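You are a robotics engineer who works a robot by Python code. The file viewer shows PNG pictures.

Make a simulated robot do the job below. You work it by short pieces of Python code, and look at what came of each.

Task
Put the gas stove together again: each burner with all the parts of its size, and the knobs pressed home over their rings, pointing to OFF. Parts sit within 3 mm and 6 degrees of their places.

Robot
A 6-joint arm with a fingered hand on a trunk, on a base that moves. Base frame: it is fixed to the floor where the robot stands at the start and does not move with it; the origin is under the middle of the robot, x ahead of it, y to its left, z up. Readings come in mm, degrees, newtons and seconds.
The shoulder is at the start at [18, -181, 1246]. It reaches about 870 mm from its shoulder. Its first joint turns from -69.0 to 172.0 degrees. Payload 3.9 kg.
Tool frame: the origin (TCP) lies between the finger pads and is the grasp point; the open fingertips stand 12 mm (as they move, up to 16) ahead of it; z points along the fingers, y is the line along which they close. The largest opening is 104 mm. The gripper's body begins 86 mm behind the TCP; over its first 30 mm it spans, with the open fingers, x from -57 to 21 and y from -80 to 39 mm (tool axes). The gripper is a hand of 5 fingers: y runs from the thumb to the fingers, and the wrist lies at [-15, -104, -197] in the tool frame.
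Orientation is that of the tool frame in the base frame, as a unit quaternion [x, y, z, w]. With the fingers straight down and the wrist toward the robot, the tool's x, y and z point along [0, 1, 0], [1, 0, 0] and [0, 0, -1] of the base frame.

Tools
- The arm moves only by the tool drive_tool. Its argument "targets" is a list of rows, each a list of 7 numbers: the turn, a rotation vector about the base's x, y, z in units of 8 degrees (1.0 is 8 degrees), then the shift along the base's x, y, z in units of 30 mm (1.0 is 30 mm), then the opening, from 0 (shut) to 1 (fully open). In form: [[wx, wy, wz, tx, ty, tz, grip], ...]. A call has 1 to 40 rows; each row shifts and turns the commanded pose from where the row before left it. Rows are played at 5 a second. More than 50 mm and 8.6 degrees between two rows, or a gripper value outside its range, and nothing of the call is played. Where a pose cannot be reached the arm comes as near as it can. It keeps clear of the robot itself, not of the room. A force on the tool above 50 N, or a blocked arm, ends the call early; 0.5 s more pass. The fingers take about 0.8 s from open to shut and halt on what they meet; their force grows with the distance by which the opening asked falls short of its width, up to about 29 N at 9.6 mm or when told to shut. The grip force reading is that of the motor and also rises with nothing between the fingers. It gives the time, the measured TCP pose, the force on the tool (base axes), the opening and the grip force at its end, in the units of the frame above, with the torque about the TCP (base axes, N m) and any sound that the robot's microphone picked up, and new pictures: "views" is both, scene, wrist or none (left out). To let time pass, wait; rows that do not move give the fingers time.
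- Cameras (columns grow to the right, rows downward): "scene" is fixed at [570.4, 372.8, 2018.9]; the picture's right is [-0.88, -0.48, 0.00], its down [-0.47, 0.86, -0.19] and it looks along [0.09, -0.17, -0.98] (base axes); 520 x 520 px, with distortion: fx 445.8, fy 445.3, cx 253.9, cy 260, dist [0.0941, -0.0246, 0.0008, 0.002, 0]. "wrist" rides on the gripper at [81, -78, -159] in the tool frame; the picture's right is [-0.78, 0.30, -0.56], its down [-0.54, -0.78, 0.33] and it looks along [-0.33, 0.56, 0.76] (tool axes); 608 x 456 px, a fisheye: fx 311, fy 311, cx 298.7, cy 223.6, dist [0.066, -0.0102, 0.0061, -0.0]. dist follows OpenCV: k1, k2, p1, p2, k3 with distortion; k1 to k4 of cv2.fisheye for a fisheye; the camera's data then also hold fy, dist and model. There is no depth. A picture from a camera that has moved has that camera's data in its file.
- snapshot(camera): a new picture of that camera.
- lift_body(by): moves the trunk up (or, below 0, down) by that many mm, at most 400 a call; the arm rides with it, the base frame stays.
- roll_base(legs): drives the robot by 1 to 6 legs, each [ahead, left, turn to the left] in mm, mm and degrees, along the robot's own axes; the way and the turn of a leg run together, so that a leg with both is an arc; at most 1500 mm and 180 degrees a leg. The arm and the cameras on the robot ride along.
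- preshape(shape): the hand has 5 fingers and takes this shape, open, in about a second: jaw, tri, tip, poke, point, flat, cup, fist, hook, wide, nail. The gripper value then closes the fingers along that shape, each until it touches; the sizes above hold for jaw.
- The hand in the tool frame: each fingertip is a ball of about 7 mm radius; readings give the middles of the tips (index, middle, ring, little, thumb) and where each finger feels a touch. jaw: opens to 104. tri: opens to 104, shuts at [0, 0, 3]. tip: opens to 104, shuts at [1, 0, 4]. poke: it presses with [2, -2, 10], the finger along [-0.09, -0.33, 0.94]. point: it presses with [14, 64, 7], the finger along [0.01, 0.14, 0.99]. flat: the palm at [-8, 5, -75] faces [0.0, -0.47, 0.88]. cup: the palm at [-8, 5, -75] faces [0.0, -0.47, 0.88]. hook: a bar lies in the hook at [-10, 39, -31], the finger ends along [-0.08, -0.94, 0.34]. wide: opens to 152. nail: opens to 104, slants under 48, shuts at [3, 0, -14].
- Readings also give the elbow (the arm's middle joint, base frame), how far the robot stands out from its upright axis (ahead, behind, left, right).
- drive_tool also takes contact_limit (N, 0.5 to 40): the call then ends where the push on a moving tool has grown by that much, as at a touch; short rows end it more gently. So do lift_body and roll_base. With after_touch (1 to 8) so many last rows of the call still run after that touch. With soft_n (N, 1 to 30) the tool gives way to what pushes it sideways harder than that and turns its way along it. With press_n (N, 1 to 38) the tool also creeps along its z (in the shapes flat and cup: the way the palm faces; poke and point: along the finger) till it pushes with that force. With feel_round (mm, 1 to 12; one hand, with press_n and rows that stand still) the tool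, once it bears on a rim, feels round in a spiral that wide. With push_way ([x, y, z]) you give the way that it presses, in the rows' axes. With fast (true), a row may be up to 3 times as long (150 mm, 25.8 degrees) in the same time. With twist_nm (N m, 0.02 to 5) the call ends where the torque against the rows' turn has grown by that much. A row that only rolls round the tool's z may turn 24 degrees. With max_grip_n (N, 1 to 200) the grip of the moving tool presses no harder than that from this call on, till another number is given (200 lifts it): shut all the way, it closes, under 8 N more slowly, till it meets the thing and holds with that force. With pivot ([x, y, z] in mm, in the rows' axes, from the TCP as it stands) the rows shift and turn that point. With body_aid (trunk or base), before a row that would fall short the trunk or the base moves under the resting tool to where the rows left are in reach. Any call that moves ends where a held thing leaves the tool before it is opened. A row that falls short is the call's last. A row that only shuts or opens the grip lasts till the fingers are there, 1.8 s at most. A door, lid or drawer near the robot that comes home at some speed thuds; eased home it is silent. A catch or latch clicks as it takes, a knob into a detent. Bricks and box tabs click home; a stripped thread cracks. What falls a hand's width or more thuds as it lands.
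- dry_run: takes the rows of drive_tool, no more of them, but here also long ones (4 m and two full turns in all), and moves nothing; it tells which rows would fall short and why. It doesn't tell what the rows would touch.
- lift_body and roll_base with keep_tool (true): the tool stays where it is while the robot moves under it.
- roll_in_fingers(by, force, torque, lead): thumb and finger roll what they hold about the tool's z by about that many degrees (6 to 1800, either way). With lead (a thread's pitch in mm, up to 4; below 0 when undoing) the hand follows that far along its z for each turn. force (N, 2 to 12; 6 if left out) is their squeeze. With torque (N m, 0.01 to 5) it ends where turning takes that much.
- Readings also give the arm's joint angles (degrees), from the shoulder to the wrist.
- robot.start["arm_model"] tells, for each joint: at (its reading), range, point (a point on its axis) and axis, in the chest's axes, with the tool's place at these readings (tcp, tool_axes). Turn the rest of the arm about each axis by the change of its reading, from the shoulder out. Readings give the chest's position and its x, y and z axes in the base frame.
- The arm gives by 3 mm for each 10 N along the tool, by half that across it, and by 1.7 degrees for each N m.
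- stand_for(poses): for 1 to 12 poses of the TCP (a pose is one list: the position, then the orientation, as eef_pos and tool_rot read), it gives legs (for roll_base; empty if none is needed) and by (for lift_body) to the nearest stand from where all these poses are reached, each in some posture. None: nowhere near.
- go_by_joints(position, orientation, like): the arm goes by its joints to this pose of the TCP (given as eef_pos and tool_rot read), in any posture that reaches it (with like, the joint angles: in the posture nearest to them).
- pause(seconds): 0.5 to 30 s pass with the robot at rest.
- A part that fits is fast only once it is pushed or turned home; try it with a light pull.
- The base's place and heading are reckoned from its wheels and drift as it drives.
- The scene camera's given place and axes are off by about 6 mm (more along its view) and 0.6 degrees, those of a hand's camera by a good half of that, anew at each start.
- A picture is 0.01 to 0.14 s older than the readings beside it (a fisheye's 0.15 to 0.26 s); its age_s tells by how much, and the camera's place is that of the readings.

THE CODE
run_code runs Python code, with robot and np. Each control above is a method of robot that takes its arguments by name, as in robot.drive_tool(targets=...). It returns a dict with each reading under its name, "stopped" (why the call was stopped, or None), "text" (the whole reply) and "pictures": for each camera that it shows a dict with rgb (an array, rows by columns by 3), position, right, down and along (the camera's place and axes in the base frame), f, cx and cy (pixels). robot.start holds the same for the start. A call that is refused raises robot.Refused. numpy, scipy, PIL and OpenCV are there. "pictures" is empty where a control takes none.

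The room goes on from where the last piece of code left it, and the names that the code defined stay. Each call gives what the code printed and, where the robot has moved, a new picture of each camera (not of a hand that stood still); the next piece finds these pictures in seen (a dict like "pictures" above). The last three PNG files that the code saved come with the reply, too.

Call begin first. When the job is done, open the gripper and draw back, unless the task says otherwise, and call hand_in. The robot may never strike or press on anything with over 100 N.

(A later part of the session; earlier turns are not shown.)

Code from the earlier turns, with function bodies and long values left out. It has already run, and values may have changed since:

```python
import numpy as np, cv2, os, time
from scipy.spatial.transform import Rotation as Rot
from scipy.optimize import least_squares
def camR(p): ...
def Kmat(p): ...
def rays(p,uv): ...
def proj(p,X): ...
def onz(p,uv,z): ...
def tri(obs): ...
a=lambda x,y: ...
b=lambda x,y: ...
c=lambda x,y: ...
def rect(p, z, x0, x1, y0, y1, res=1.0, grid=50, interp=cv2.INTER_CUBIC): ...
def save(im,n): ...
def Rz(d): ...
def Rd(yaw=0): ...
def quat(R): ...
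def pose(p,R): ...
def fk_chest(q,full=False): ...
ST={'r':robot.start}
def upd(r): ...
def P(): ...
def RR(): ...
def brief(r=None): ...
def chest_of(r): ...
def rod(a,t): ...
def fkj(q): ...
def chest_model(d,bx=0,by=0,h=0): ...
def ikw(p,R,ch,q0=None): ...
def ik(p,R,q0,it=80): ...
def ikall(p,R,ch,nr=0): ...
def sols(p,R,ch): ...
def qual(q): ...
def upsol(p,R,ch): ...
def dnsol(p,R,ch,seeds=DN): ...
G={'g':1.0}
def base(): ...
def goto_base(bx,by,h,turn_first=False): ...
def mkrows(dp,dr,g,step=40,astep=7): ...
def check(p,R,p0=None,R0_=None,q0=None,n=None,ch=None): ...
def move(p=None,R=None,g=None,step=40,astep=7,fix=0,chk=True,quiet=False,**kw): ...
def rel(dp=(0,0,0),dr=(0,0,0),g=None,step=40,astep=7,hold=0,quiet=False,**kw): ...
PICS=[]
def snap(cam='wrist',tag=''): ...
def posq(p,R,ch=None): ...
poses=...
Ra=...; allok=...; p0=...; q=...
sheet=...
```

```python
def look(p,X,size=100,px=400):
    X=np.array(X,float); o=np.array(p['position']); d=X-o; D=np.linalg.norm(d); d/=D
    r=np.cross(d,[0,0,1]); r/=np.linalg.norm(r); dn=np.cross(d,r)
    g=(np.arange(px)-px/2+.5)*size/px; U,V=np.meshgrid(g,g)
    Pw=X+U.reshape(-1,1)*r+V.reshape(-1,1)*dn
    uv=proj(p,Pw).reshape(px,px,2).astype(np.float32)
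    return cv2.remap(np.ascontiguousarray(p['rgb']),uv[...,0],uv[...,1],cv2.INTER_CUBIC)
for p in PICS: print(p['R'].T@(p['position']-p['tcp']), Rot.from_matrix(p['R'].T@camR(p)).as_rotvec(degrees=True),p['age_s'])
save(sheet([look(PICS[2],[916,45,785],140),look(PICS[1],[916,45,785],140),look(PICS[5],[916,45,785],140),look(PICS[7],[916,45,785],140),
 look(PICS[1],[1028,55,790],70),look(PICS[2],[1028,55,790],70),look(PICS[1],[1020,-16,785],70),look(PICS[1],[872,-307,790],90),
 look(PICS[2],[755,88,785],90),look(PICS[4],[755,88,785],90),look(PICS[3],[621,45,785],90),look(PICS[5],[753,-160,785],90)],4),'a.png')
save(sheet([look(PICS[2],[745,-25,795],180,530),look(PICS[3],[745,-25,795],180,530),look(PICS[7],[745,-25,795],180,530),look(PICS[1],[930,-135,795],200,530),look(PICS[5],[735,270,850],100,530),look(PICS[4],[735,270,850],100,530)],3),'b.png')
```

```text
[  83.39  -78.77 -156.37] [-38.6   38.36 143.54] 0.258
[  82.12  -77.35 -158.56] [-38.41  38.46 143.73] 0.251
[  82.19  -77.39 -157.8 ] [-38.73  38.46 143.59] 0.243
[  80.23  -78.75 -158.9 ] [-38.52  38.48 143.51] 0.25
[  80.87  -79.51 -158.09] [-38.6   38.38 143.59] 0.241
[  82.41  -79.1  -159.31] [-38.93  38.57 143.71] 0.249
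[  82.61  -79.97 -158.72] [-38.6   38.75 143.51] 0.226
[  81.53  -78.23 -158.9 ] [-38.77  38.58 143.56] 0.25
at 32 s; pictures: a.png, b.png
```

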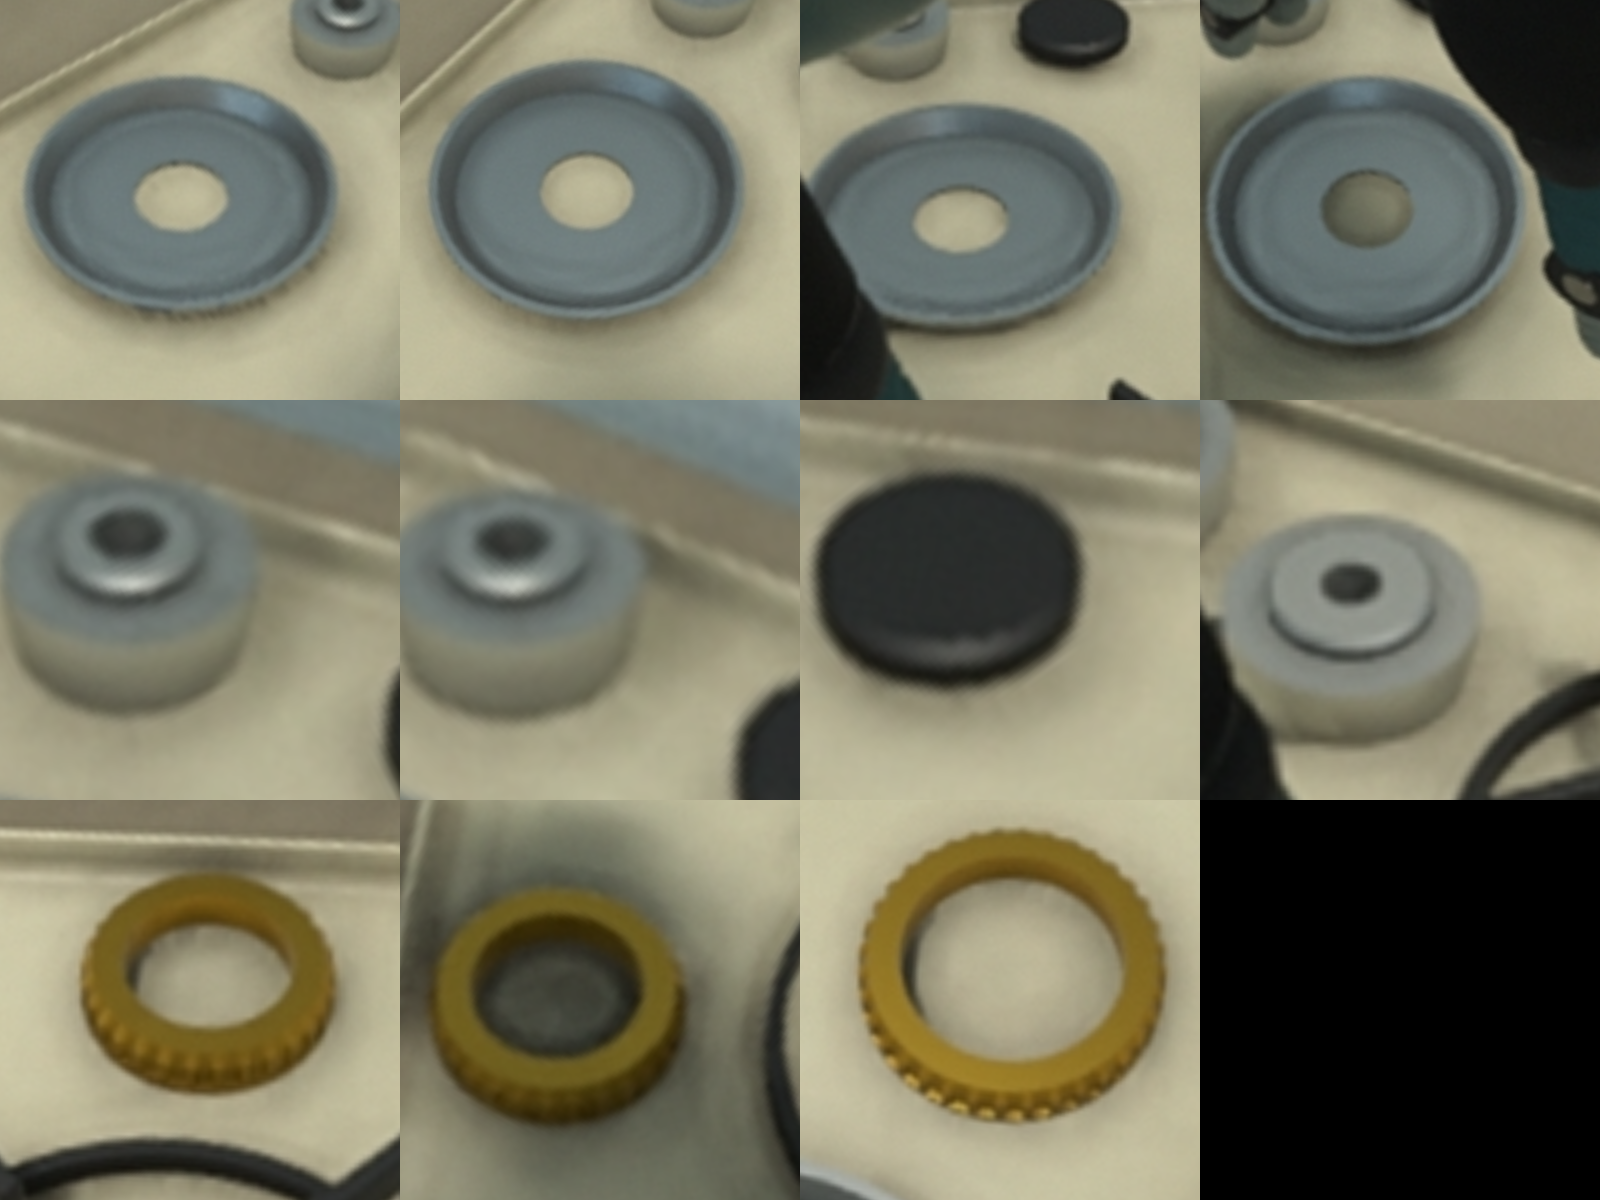

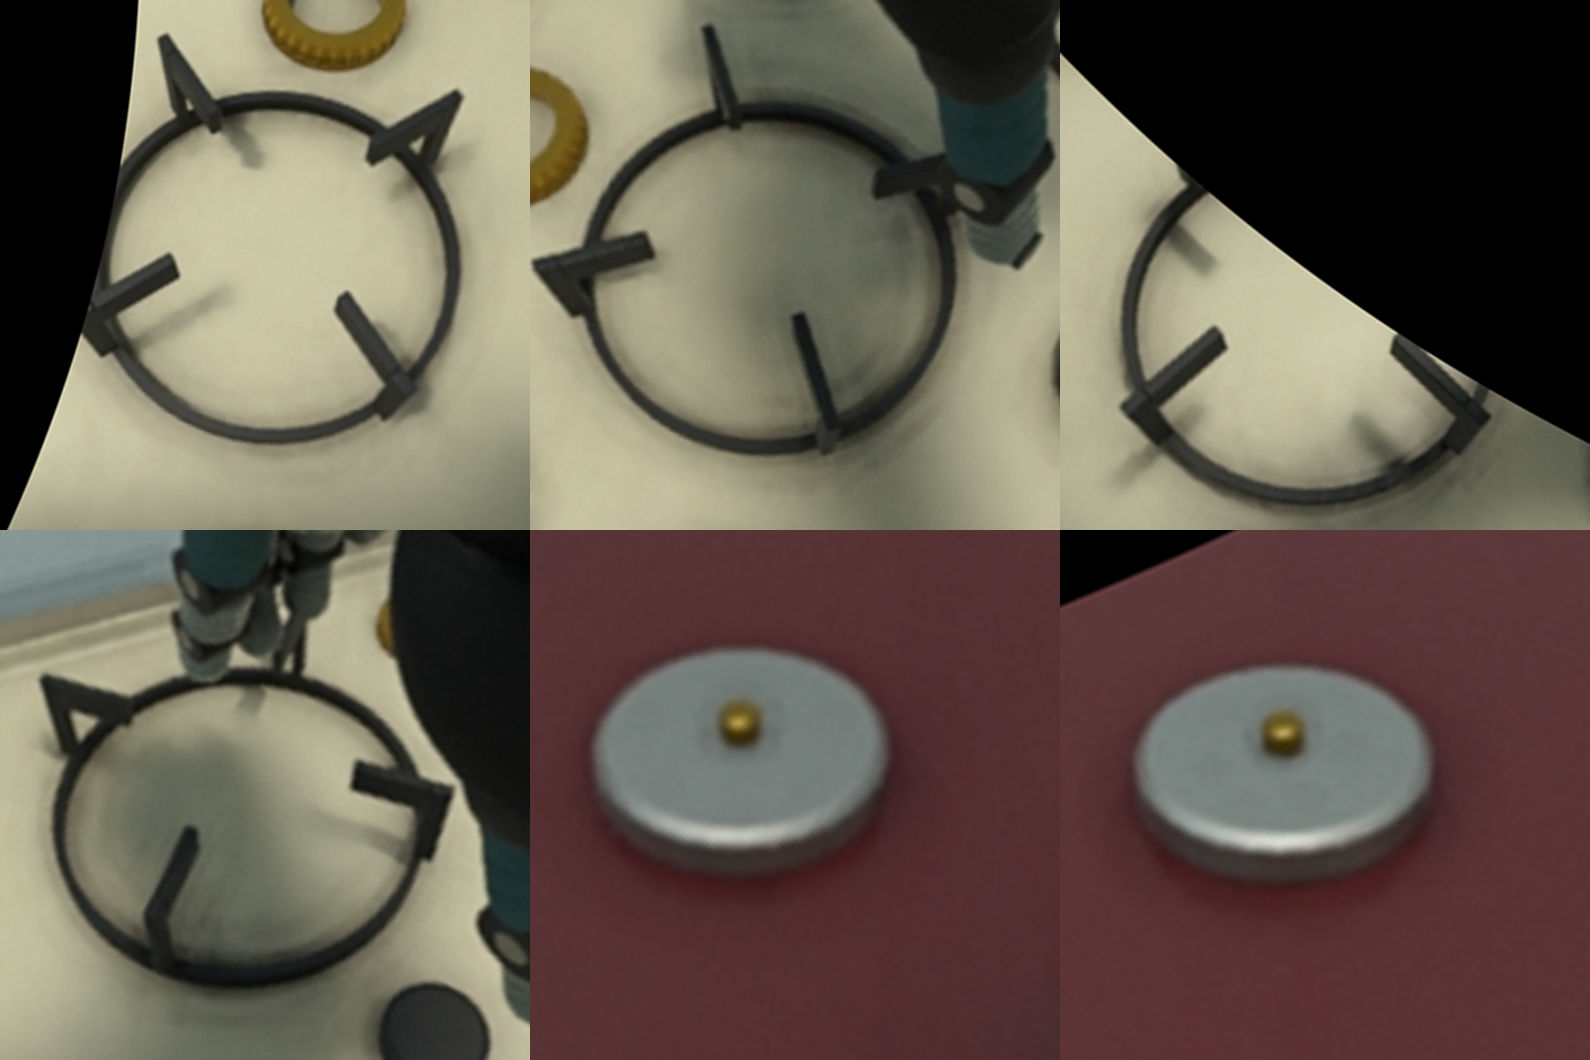

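```python
r=upd(robot.pause(seconds=0.5)); p=snap(tag='nom')
CT=p['R'].T@(p['position']-p['tcp']); CR=p['R'].T@camR(p); print(CT,Rot.from_matrix(CR).as_rotvec(degrees=True))
from scipy.ndimage import map_coordinates, gaussian_filter1d
def sample(p,X):
    uv=proj(p,X.reshape(-1,3)); im=p['rgb']
    if '_f' not in p: p['_f']=im.astype(np.float32)
    v=np.stack([map_coordinates(p['_f'][...,k],[uv[:,1],uv[:,0]],order=1,mode='nearest') for k in range(3)],-1)
    ok=(uv[:,0]>1)&(uv[:,0]<im.shape[1]-2)&(uv[:,1]>1)&(uv[:,1]<im.shape[0]-2)
    return v.reshape(X.shape[:-1]+(3,)),ok.reshape(X.shape[:-1])
def edges(p,c,rad,w,pol,ang,mask=None):
    t=np.arange(-w,w+.01,0.2); rr=np.asarray(rad).reshape(-1,1)+t[None]+0*ang[:,None]
    X=np.stack([c[0]+rr*np.cos(ang)[:,None],c[1]+rr*np.sin(ang)[:,None],np.full(rr.shape,c[2])],-1)
    v,ok=sample(p,X); g=gaussian_filter1d(v,2.5,axis=1,order=1,mode='nearest')*5
    s=np.linalg.norm(g,axis=-1)/1.7 if pol is None else g@np.array(pol,float)
    i=s[:,2:-2].argmax(1)+2; k=np.arange(len(ang)); a_,b_,c_=s[k,i-1],s[k,i],s[k,i+1]
    off=np.clip(0.5*(a_-c_)/np.minimum(a_-2*b_+c_,-1e-6),-1,1)
    re=rr[k,i]+off*0.2; good=ok[k,i]&(i>2)&(i<len(t)-3)
    Xe=np.c_[c[0]+re*np.cos(ang),c[1]+re*np.sin(ang),np.full(len(ang),c[2])]
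    return re,b_,good,Xe
def robfit(A,y,wt,tol,n=200):
    best=None; rs=np.random.RandomState(1); m=A.shape[1]
    if len(y)<m+3: return None,None
    for k in range(n):
        i=rs.choice(len(y),m+1,replace=False); x=np.linalg.lstsq(A[i],y[i],rcond=None)[0]
        sc=(wt*np.exp(-((A@x-y)/tol)**2)).sum()
        if best is None or sc>best[0]: best=(sc,x)
    x=best[1]
    for k in range(5):
        w=1/(1+((A@x-y)/tol)**4); x=np.linalg.lstsq(A*w[:,None],y*w,rcond=None)[0]
    return x,np.abs(A@x-y)<1.5*tol
LUM=np.ones(3)/3
def ellfit(p,c,r,w,pol,ell=True,tol=0.5,thr=3):
    c=np.array(c,float); ang=np.radians(np.arange(0,360,4.)); rad=np.full(len(ang),float(r))
    for it,ww in enumerate((w,max(2.5,w/2),2.0)):
        re,s,good,Xe=edges(p,c,rad,ww,pol,ang); good&=s>thr
        A=np.c_[np.ones(len(ang)),np.cos(ang),np.sin(ang)]
        if ell: A=np.c_[A,np.cos(2*ang),np.sin(2*ang)]
        x,inl=robfit(A[good],re[good],np.minimum(s[good],15),tol*(2 if it==0 else 1))
        if x is None: return None
        c[:2]+=x[1:3]; x2=x.copy(); x2[1:3]=0; rad=A@x2
    return dict(c=c,r=x[0],e=np.hypot(*x[3:5]) if ell else 0,frac=inl.sum()/len(ang),uv=proj(p,Xe[good][inl]),cuv=proj(p,c)[0])
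BLUE=np.array([-1,0,1.]) 
LM={'dSh':([916,45,781],16,[1,0,-1]),'dS':([916,45,790],54,[1,0,-1]),'capL':([753,-160,785],30,LUM),'capS':([819,-157,785],18,LUM),'capM':([1020,-16,785],24,LUM),
 'crM':([755,88,786],28,[-.5,0,1]),'crL':([621,45,786],35,[-.5,0,1]),'crS':([988,-256,786],22,[-.5,0,1])}
OB=[];ims=[]
for p in PICS[:8]:
    im=cv2.resize(p['rgb'],None,fx=2,fy=2,interpolation=cv2.INTER_CUBIC)
    for n,(c,r,pol) in LM.items():
        try: f=ellfit(p,c,r,11,pol)
        except Exception as e: f=None
        if f and f['frac']>0.7:
            print(p['id'],n,f['c'],'%.1f %.1f %.2f'%(f['r'],f['e'],f['frac'])); OB.append((p['id'],n,f))
            for u in f['uv']: cv2.circle(im,(int(u[0]*2+1),int(u[1]*2+1)),1,(255,0,0),-1)
    ims.append(im)
save(sheet(ims[:4],2,0.7),'a.png')
```

```text
[  80.98  -77.77 -158.99] [-38.52  38.36 143.63]
0 dS [914.31  55.23 790.  ] 54.9 0.2 1.00
0 capL [ 757.74 -149.35  785.  ] 30.4 0.8 0.80
0 capS [ 822.34 -145.59  785.  ] 18.7 1.0 0.88
0 capM [1019.31   -3.73  785.  ] 24.9 1.2 0.77
0 crM [755.93  96.66 786.  ] 29.4 0.6 0.99
0 crS [ 986.8  -239.96  786.  ] 25.5 2.5 0.99
1 dS [918.59  52.39 790.  ] 55.1 0.2 1.00
1 capL [ 760.5  -152.76  785.  ] 30.3 0.4 1.00
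1 capS [ 825.65 -148.78  785.  ] 18.5 0.6 1.00
1 capM [1024.47   -5.93  785.  ] 25.5 1.5 0.97
2 dS [914.36  52.99 790.  ] 54.7 0.2 0.98
2 capL [ 757.57 -150.58  785.  ] 29.9 0.1 1.00
2 capS [ 822.48 -146.48  785.  ] 18.1 0.4 1.00
2 crM [756.75  93.53 786.  ] 30.7 1.7 1.00
2 crS [ 988.6  -242.86  786.  ] 24.4 1.5 0.94
3 capS [ 821.61 -144.93  785.  ] 19.1 1.1 1.00
3 crM [753.81  96.52 786.  ] 30.4 1.5 1.00
3 crL [621.69  52.74 786.  ] 35.6 0.9 1.00
4 crM [753.5   97.48 786.  ] 30.0 1.3 0.96
4 crL [621.95  53.63 786.  ] 34.8 0.2 0.91
5 dS [911.62  59.03 790.  ] 54.5 0.3 0.78
5 capM [1016.89    0.61  785.  ] 27.1 2.7 0.90
5 crM [752.74 100.91 786.  ] 29.4 0.8 0.79
5 crL [621.36  57.57 786.  ] 34.8 0.2 0.99
6 dS [914.63  57.17 790.  ] 54.7 0.1 0.77
6 capL [ 758.59 -149.06  785.  ] 31.7 1.8 0.92
6 crM [756.19  98.75 786.  ] 29.3 0.6 0.94
7 dS [916.76  56.79 790.  ] 54.6 0.2 0.99
7 crM [759.54  98.06 786.  ] 28.8 0.1 0.99
at 33 s; pictures: scene, wrist, a.png
```

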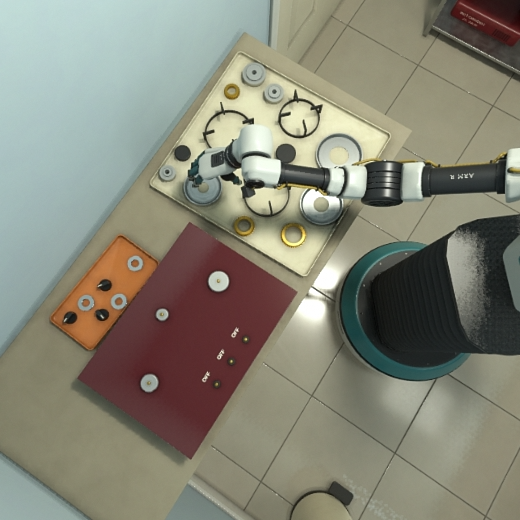

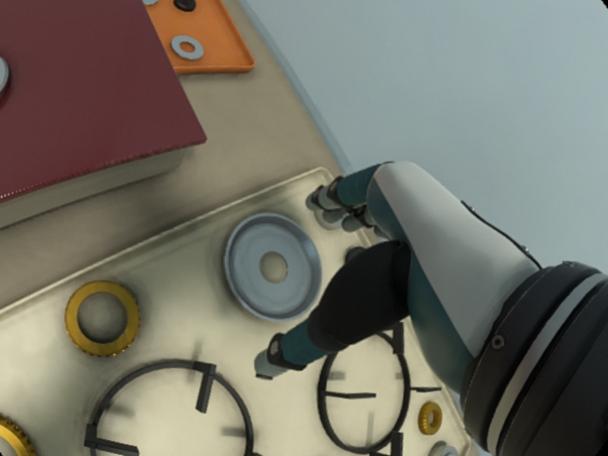

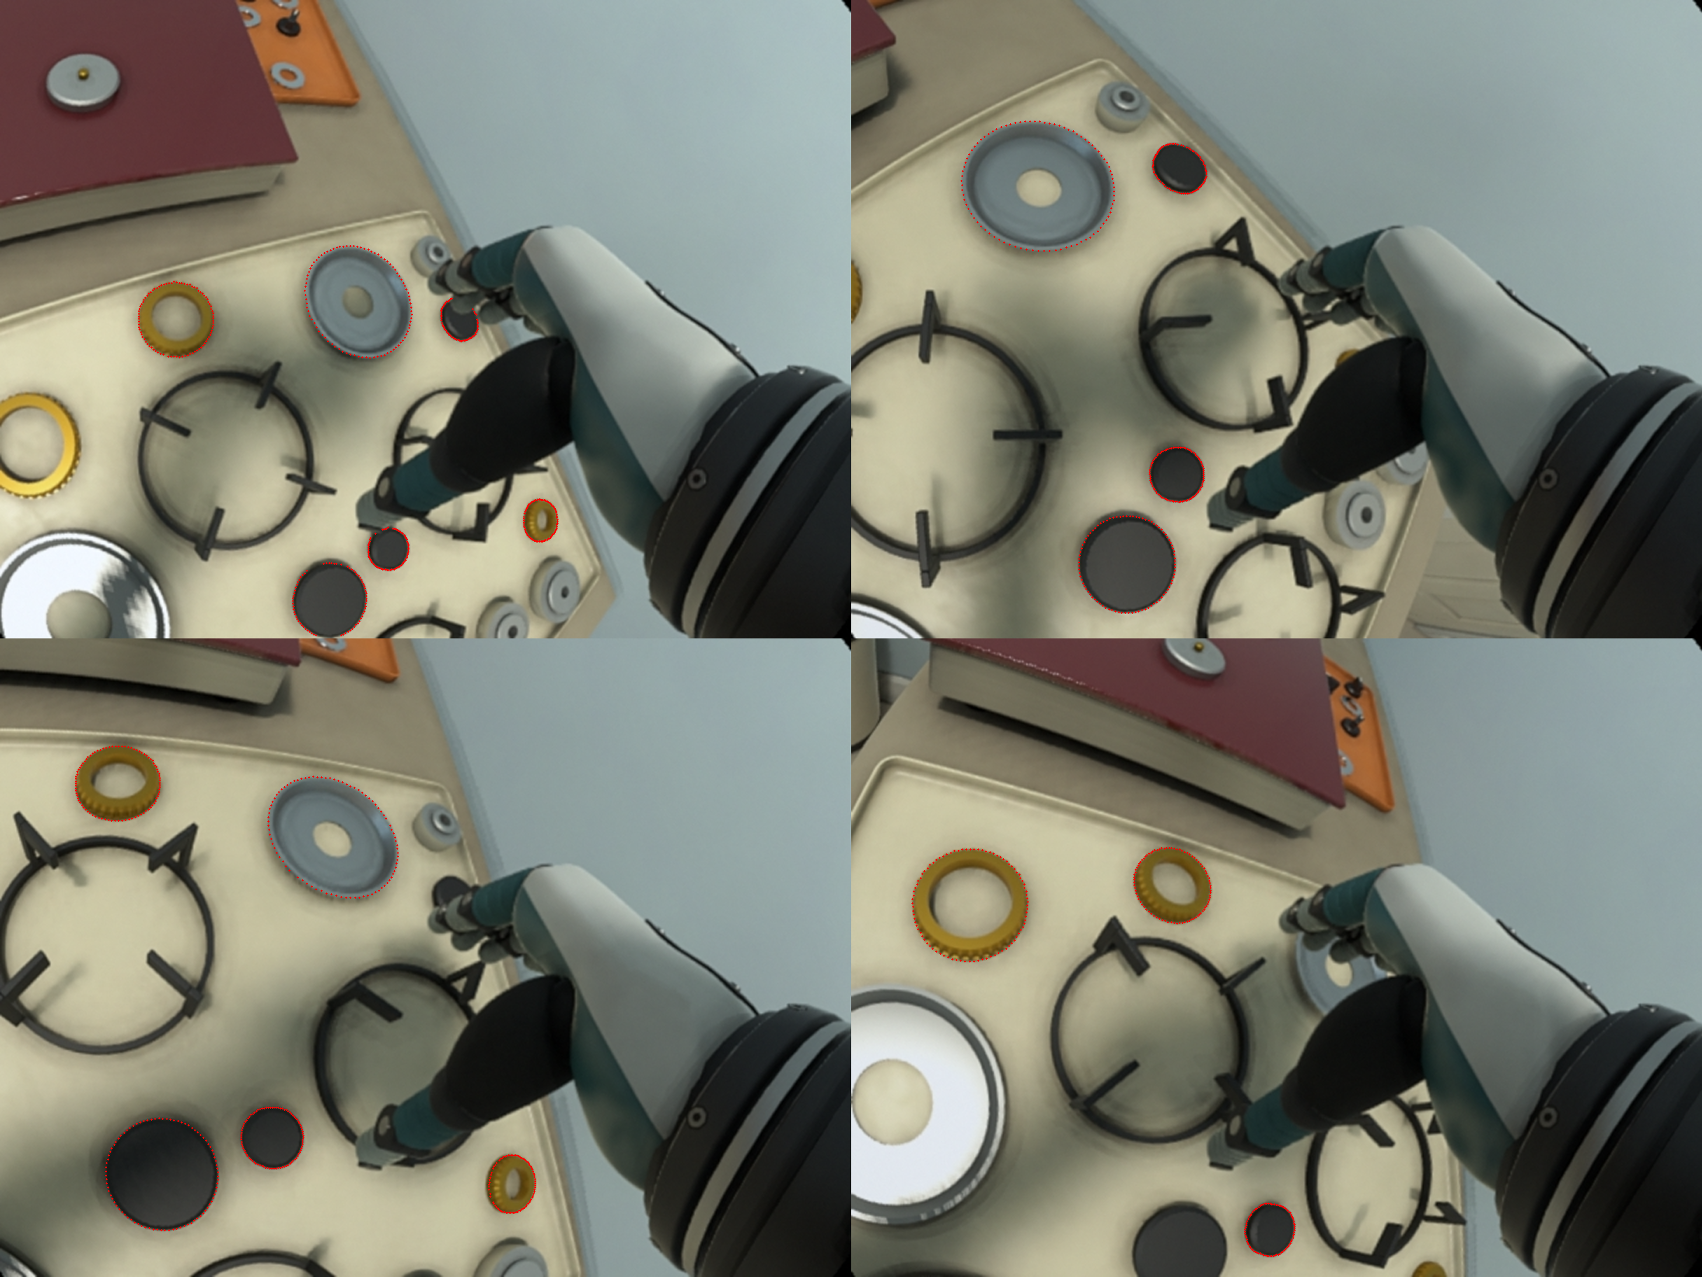

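```python
for p in PICS:
    p['pos0']=np.array(p['position']); p['cR0']=camR(p); p['R']=p['cR0']@CR.T; p['tcp']=p['pos0']-p['R']@CT
def setcam(p,x,dx=None):
    # x: mount correction in tool frame (t mm, r deg)
    R=p['R']; t=p['tcp']
    if dx is not None: R=Rot.from_rotvec(dx[3:],degrees=True).as_matrix()@R; t=t+dx[:3]
    cR=R@Rot.from_rotvec(x[3:6],degrees=True).as_matrix()@CR
    p['position']=t+R@(CT+x[:3]); p['right'],p['down'],p['along']=cR.T
names=sorted(set(n for i,n,f in OB))
def resid(v,per=False):
    x=v[:6]; L=v[6:6+3*len(names)].reshape(-1,3); out=[]
    D=v[6+3*len(names):].reshape(-1,6) if per else None
    for i in range(8): setcam(PICS[i],x,D[i] if per else None)
    for i,n,f in OB: out.append((proj(PICS[i],L[names.index(n)])[0]-f['cuv'])/0.3)
    out=np.concatenate(out+[x[:3]/3,x[3:]/0.35])
    if per: out=np.r_[out,(D[:,:3]/0.5).ravel(),(D[:,3:]/0.1).ravel()]
    return out
v0=np.r_[np.zeros(6),np.array([np.mean([f['c'] for i,m,f in OB if m==n],0) for n in names]).ravel()]
print('before',np.sqrt(np.mean(resid(v0)[:-6]**2))*0.3)
s=least_squares(resid,v0,loss='soft_l1'); v=s.x
print(v[:6],np.sqrt(np.mean(resid(v)[:-6]**2))*0.3); print(np.sqrt(np.diag(np.linalg.inv(s.jac.T@s.jac)))[:9])
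for n,l in zip(names,v[6:].reshape(-1,3)): print(n,l)
rr=resid(v)[:-6].reshape(-1,2)*0.3
for (i,n,f),e in zip(OB,rr): print(i,n,e)
s=least_squares(resid,np.r_[v,np.zeros(48)],args=(True,),loss='soft_l1'); v2=s.x
print(v2[:6]); print(v2[6:6+3*len(names)].reshape(-1,3)); print(v2[-48:].reshape(-1,6)); print(np.sqrt(np.mean(resid(v2,True)[:2*len(OB)]**2))*0.3)
```

```text
before 1.8385284441445564
[ 2.69 -8.13  0.6  -0.59 -0.51  0.09] 0.5770858685171035
[1.   0.98 3.08 0.17 0.15 0.08 0.48 0.67 3.3 ]
capL [ 754.03 -154.6   782.97]
capM [1022.49   -6.68  783.19]
capS [ 820.35 -150.76  783.06]
crL [618.71  51.22 778.8 ]
crM [754.29  96.01 778.7 ]
crS [ 994.16 -252.36  777.74]
dS [915.85  53.3  785.51]
0 dS [ 0.1 -0.2]
0 capL [0.21 0.93]
0 capS [0.52 0.1 ]
0 capM [ 0.22 -0.57]
0 crM [ 0.12 -0.23]
0 crS [ 0.14 -0.06]
1 dS [-0.29  0.49]
1 capL [-0.28  1.3 ]
1 capS [-0.12  0.69]
1 capM [-0.11  0.51]
2 dS [ 0.75 -0.04]
2 capL [ 0.35 -0.23]
2 capS [ 1.29 -0.4 ]
2 crM [ 0.97 -0.35]
2 crS [-0.1   0.03]
3 capS [-0.46 -0.04]
3 crM [-0.73  0.85]
3 crL [0.22 0.04]
4 crM [-0.72 -0.74]
4 crL [-0.14 -1.6 ]
5 dS [-0.72 -0.25]
5 capM [0.05 0.02]
5 crM [-0.14  0.32]
5 crL [-0.37  0.99]
6 dS [ 0.35 -0.17]
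6 capL [-0.15 -0.18]
6 crM [ 1.23 -1.29]
7 dS [0.04 0.15]
7 crM [-0.74  0.42]
[ 1.59 -4.77  0.24  0.   -0.2   0.02]
[[ 754.91 -153.9   782.09]
 [1022.32   -5.74  780.41]
 [ 820.39 -149.77  782.76]
 [ 618.45   51.83  777.86]
 [ 754.13   96.74  777.9 ]
 [ 993.41 -250.22  777.93]
 [ 915.81   54.1   783.87]]
[[ 0.25  0.08  1.11 -0.03 -0.1   0.05]
 [-0.69 -0.04 -0.47 -0.03  0.05  0.  ]
 [ 0.88  0.1   0.01  0.05 -0.02 -0.02]
 [ 0.07 -0.09 -0.51 -0.02 -0.   -0.  ]
 [-0.12  0.94 -0.11  0.03  0.01 -0.03]
 [-0.13 -0.34 -0.06 -0.02  0.06  0.06]
 [ 0.52 -0.19  0.17 -0.02 -0.03 -0.06]
 [-0.9  -0.03  0.28 -0.    0.02  0.  ]]
0.11920692714558372
at 33 s; pictures: none, as the robot has not moved
```

```python
XC=v2[:6].copy()
def snap(cam='wrist',tag='',wait=0.5):
    if wait: upd(robot.pause(seconds=wait))
    r=robot.snapshot(camera=cam); p=dict(r['pictures'][cam])
    p.update(base=base(),tag=tag,cam=cam,id=len(PICS),q=np.array(ST['r']['joint angles']),tips=np.array(ST['r']['fingertips']),gap=ST['r']['finger_gap'],shape=ST['r']['shape'])
    if cam=='wrist':
        p['pos0']=np.array(p['position']); p['cR0']=camR(p); p['R']=p['cR0']@CR.T; p['tcp']=p['pos0']-p['R']@CT; setcam(p,XC)
    PICS.append(p); return p
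def grip(g,hold=1,**kw):
    G['g']=g; r=upd(robot.drive_tool(targets=[[0,0,0,0,0,0,float(g)]]*hold,**kw)); brief(); return r
def shape(s):
    r=upd(robot.preshape(shape=s)); G['g']=1.0; brief(); return r
def tipsview(p,xs,box=(220,150,420,400),sc=3):
    x0,y0,x1,y1=box; im=cv2.resize(p['rgb'][y0:y1,x0:x1],None,fx=sc,fy=sc,interpolation=cv2.INTER_CUBIC)
    for x,col in zip(xs,[(255,0,0),(0,255,0),(255,255,0)]):
        q=dict(p); setcam(q,x)
        for t in p['tips']:
            X=p['tcp']+p['R']@t; u=proj(q,X)[0]; rad=7/np.linalg.norm(X-q['position'])*311
            cv2.circle(im,(int(round(((u[0]-x0+.5)*sc-.5)*8)),int(round(((u[1]-y0+.5)*sc-.5)*8))),int(rad*sc*8),col,1,cv2.LINE_AA,3)
    return im
move([800,-20,950],Rd(35))
TP=[]
for sh,gs in [('tri',[0.55,0.0]),('tip',[0.5,0.0]),('nail',[0.4]),('wide',[1.0,0.75])]:
    shape(sh)
    for g in gs:
        grip(g); TP.append(snap(tag=sh)); print(ST['r']['fingertips'])
save(sheet([tipsview(p,[np.zeros(6),XC],(220,150,400,420),3) for p in TP[:6]],3),'a.png')
```

```text
t 33.9 p [798.6, -21.3, 950.4] e [ 0.2 -0.2 35. ] F [-0.8, 1.1, 0.4] gap 103.5 gf 0.0  {"joints allow a turn about the tool's z of": [120.0, -70.0]}
t 34.8 p [798.6, -21.5, 950.5] e [ 0.2  0.1 35. ] F [-0.4, 0.2, 0.4] gap 102.3 gf 0.0  
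t 36.1 p [798.6, -21.3, 950.4] e [ 0.2  0.1 35. ] F [-0.3, -0.9, 0.1] gap 53.5 gf 0.1  {'mean force': [-0.23, -0.03, 0.03], "joints allow a turn about the tool's z of": [120.0, -70.0]}
[[10.2, 34.5, 4.7], [-8.2, 35.6, 3.2], [-25.6, -7.3, -54.6], [-34.4, -8.5, -61.6], [-0.5, -36.2, 2.6]]
t 39.0 p [798.6, -21.4, 950.4] e [ 0.2  0.1 35. ] F [-0.1, 0.6, -0.1] gap 0.0 gf 29.2  {'mean force': [-0.09, -0.12, 0.07], "joints allow a turn about the tool's z of": [120.0, -70.0]}
[[7.6, 0.6, 2.9], [-8.7, 2.1, 2.3], [-25.0, -6.9, -61.1], [-36.0, -8.1, -66.9], [0.2, -0.5, -0.3]]
t 40.4 p [798.6, -21.4, 950.4] e [ 0.2  0.1 35. ] F [0.1, 0.5, -0.2] gap 95.9 gf 0.0  
t 41.9 p [798.6, -21.4, 950.5] e [ 0.2  0.1 35. ] F [-0.2, 0.1, 0.1] gap 50.4 gf 0.0  {'mean force': [-0.1, 0.09, 0.15], "joints allow a turn about the tool's z of": [120.0, -70.0]}
[[0.6, 33.2, 3.6], [-8.7, -4.0, -47.1], [-24.9, -7.1, -54.8], [-36.9, -7.7, -61.8], [-0.3, -34.5, 3.0]]
t 44.8 p [798.6, -21.4, 950.4] e [ 0.2  0.1 35. ] F [-0.2, -1.2, -0.5] gap 0.0 gf 29.3  {'mean force': [-0.14, -0.08, 0.04], "joints allow a turn about the tool's z of": [120.0, -70.0]}
[[4.1, -15.4, -4.7], [-8.9, -3.5, -54.0], [-24.7, -7.0, -61.5], [-36.0, -7.0, -67.6], [-5.7, 8.5, -2.1]]
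t 46.4 p [798.6, -21.4, 950.4] e [ 0.2  0.1 35. ] F [1.2, -0.7, -0.2] gap 94.7 gf 0.0  
t 48.1 p [798.6, -21.4, 950.5] e [ 0.2  0.1 35. ] F [-1.0, 0.2, -0.4] gap 42.9 gf 0.1  {'mean force': [0.03, -0.1, 0.29], "joints allow a turn about the tool's z of": [120.0, -70.0]}
[[1.1, 27.7, -13.8], [-9.8, -4.4, -46.9], [-25.1, -7.2, -55.0], [-36.0, -7.8, -62.4], [0.8, -28.8, -15.1]]
t 49.5 p [798.7, -21.3, 950.4] e [ 0.2  0.1 35. ] F [-0.1, -0.6, 0.5] gap 149.5 gf 0.1  
t 49.9 p [798.7, -21.3, 950.5] e [ 0.3  0.  34.9] F [0.2, -0.2, 0.2] gap 152.1 gf 0.0  {'mean force': [0.01, 0.47, -0.17], "joints allow a turn about the tool's z of": [120.0, -70.0]}
[[5.5, 81.8, -14.7], [-10.9, 83.3, -13.4], [-26.7, 83.1, -17.1], [-46.4, 75.6, -35.9], [0.1, -83.0, -15.9]]
t 52.0 p [798.6, -21.4, 950.4] e [ 0.2  0.1 34.9] F [-0.2, 0.1, 0.4] gap 113.0 gf 0.2  {'mean force': [-0.16, -0.04, 0.03], "joints allow a turn about the tool's z of": [120.0, -70.0]}
[[5.9, 64.4, 0.4], [-10.5, 64.9, 1.1], [-27.2, 65.3, -3.3], [-42.8, 62.2, -23.4], [0.3, -65.4, -1.4]]
at 52 s; pictures: scene, wrist, a.png
```

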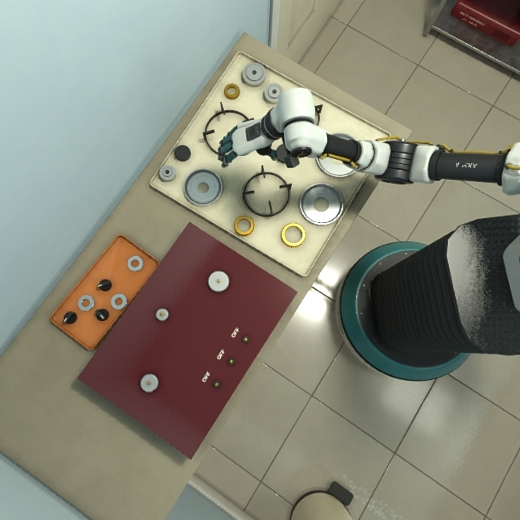

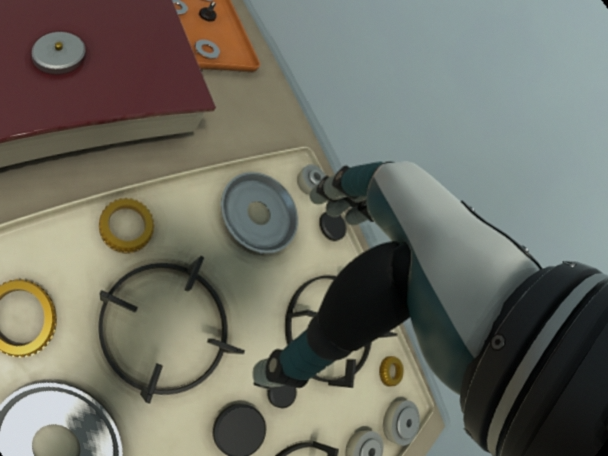

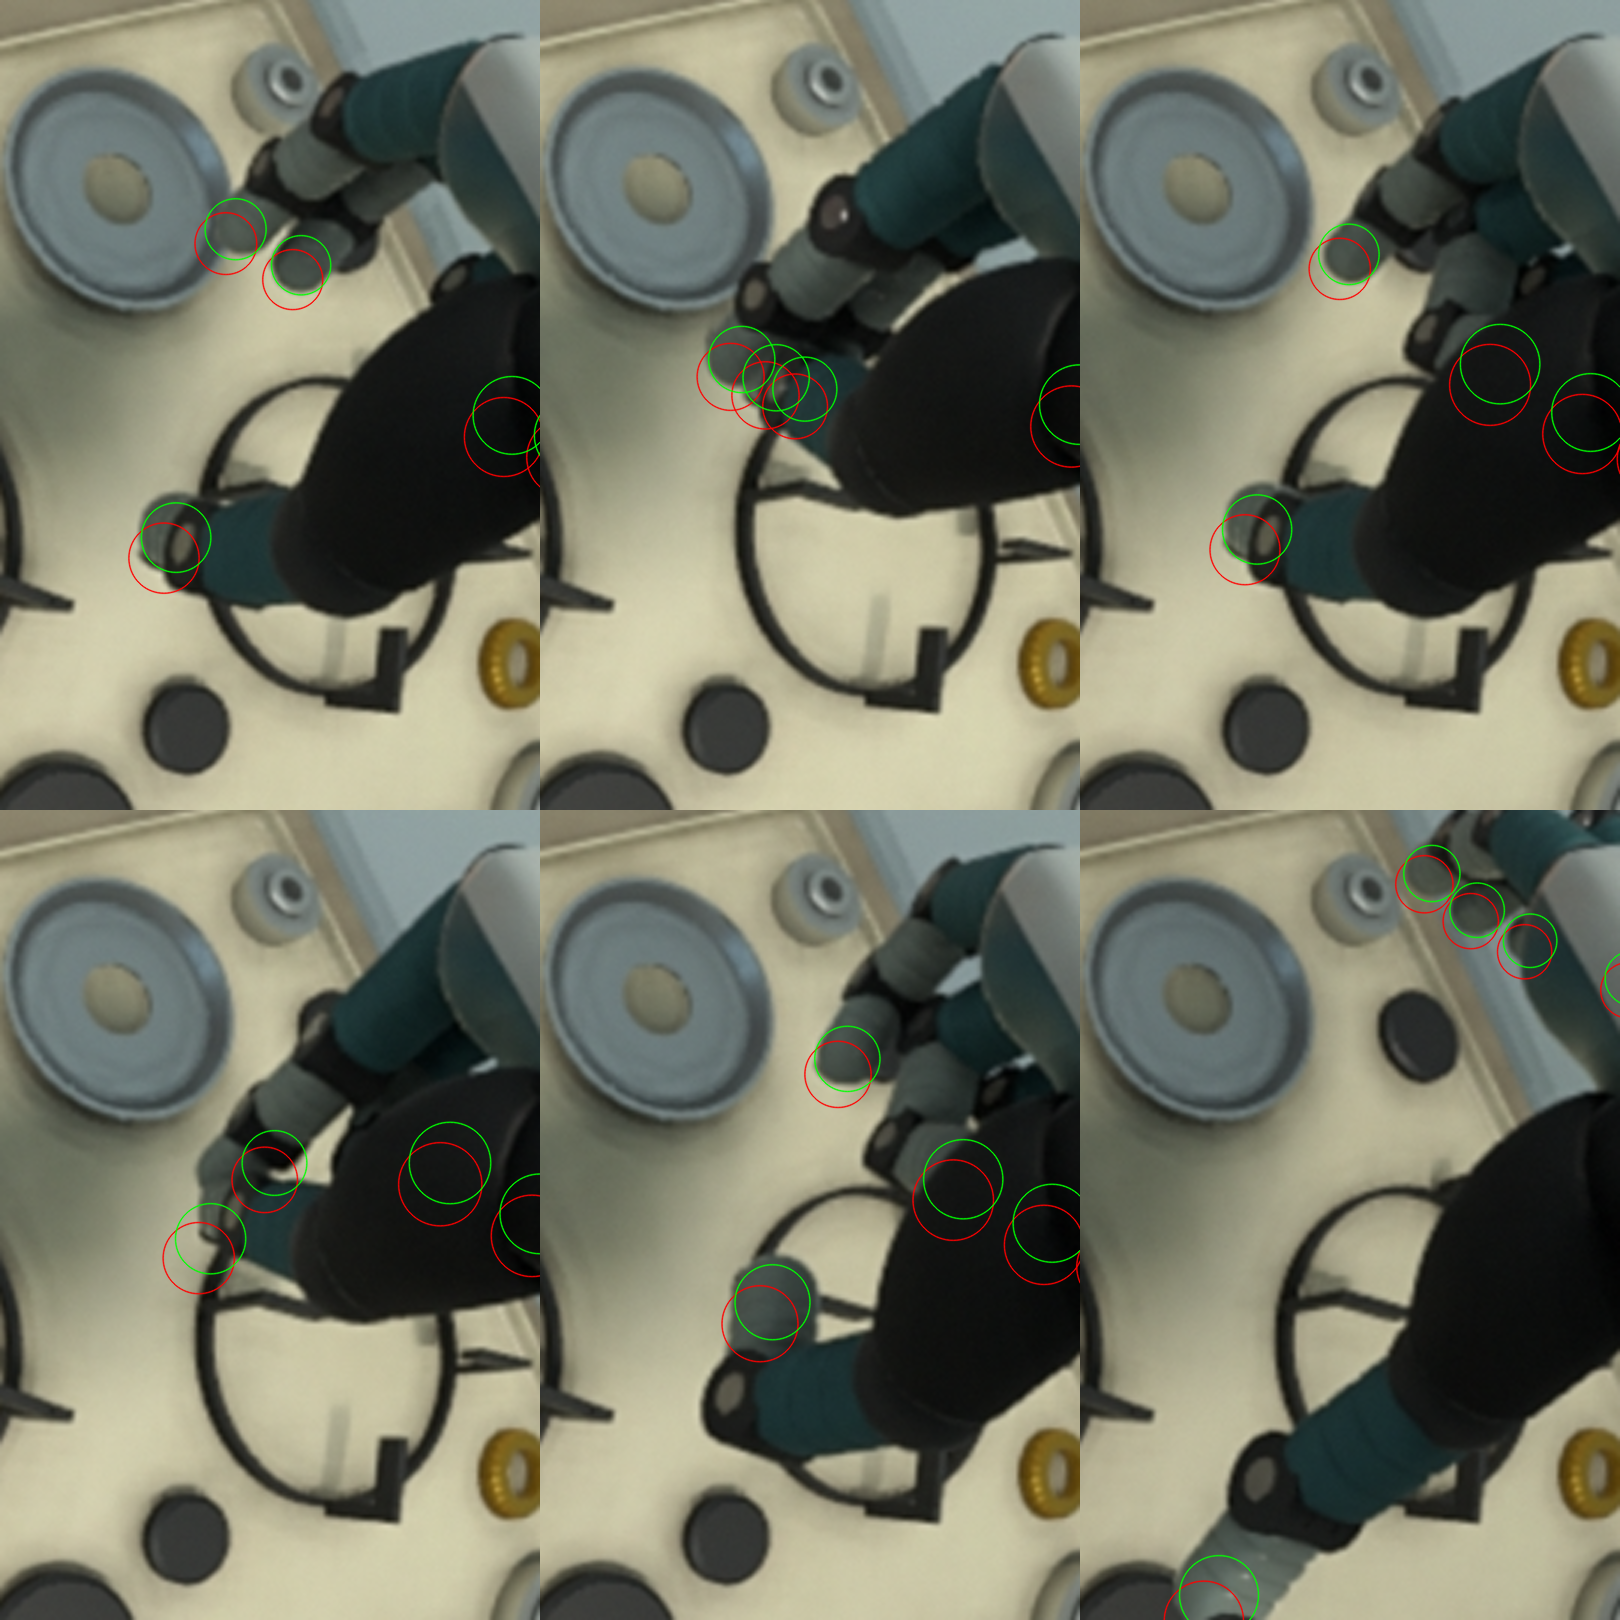

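```python
shape('tri'); grip(0.6)
move([800,-20,980],Rd(35))
goto_base(170,330,35.6)
def plan_seq(poses):
    q=None;p0=None;Ra=None;allok=True
    for p,y in poses:
        ok,info,q=check(np.array(p,float),Rd(y),p0,Ra,q); print(p,y,ok,info,q.round(0)); p0=np.array(p,float);Ra=Rd(y); allok&=ok
    return allok
p=snap(tag='st'); 
poses=[([930,350,930],10),([940,420,900],35),([900,500,920],20),([800,540,920],45),([760,480,920],20),([780,400,920],60)]
plan_seq(poses)
```

```text
t 53.4 p [798.6, -21.4, 950.5] e [ 0.3  0.  34.9] F [0.1, -0.5, 0.1] gap 96.8 gf 0.0  
t 54.9 p [798.6, -21.4, 950.5] e [ 0.2  0.1 34.9] F [-0.7, 0.6, 0.5] gap 60.4 gf 0.0  {'mean force': [-0.11, -0.22, -0.14], "joints allow a turn about the tool's z of": [120.0, -70.0]}
t 55.6 p [802.0, -20.1, 979.8] e [ 0.2  0.1 34.9] F [-0.6, -0.6, 0.3] gap 61.1 gf 0.2  {"joints allow a turn about the tool's z of": [120.0, -70.0]}
base [168.3 334.2  36.1] t 58.7 p [889.8, 377.5, 980.1] e [-0.2  0.  35. ] F [0.1, 0.4, -0.3] gap 61.1 gf 0.0  
[930, 350, 930] 10 True (23, 110, 990) [ 48.  22.   0.  75.   6. -85.  17.]
[940, 420, 900] 35 True (32, 88, 993) [ 54.  18.   0.  61.  17. -76.  -8.]
[900, 500, 920] 20 True (28, 95, 1005) [ 55.   5.   0.  64.  -5. -79.  13.]
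[800, 540, 920] 45 True (22, 114, 961) [ 45.  -1.   0.  87.   4. -91.  -7.]
[760, 480, 920] 20 True (18, 128, 925) [ 35.  -5.   0. 102. -15. -97.  11.]
[780, 400, 920] 60 True (16, 96, 918) [ 30.  27.   0. 108.  41. -95. -10.]
at 59 s; pictures: scene, wrist
```

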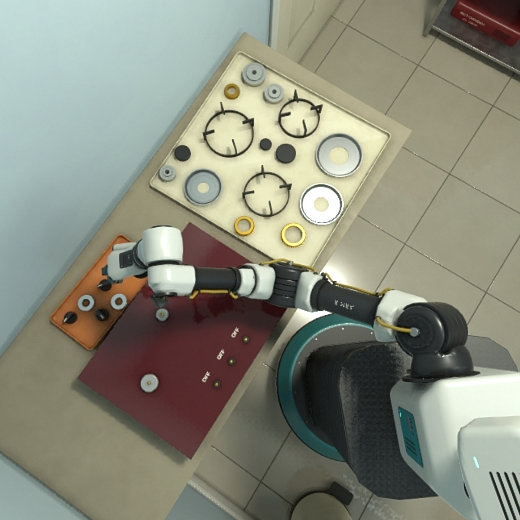

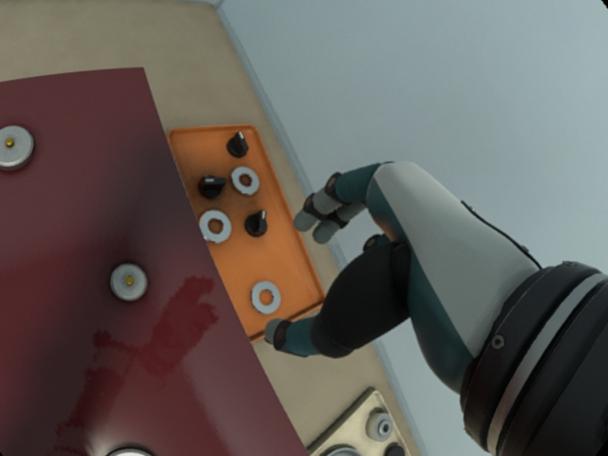

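```python
poses=[([930,350,930],10),([950,420,900],35),([900,500,920],20),([800,540,930],45),([760,480,930],20),([790,390,930],50)]
SV=[p]
for pp,y in poses:
    move(pp,Rd(y),quiet=True); SV.append(snap(tag='st'))
save(sheet(SV[1:5],2,1.3),'a.png'); save(sheet(SV[5:7],2,1.3),'b.png')
```

```text
at 71 s; pictures: scene, wrist, a.png, b.png
```

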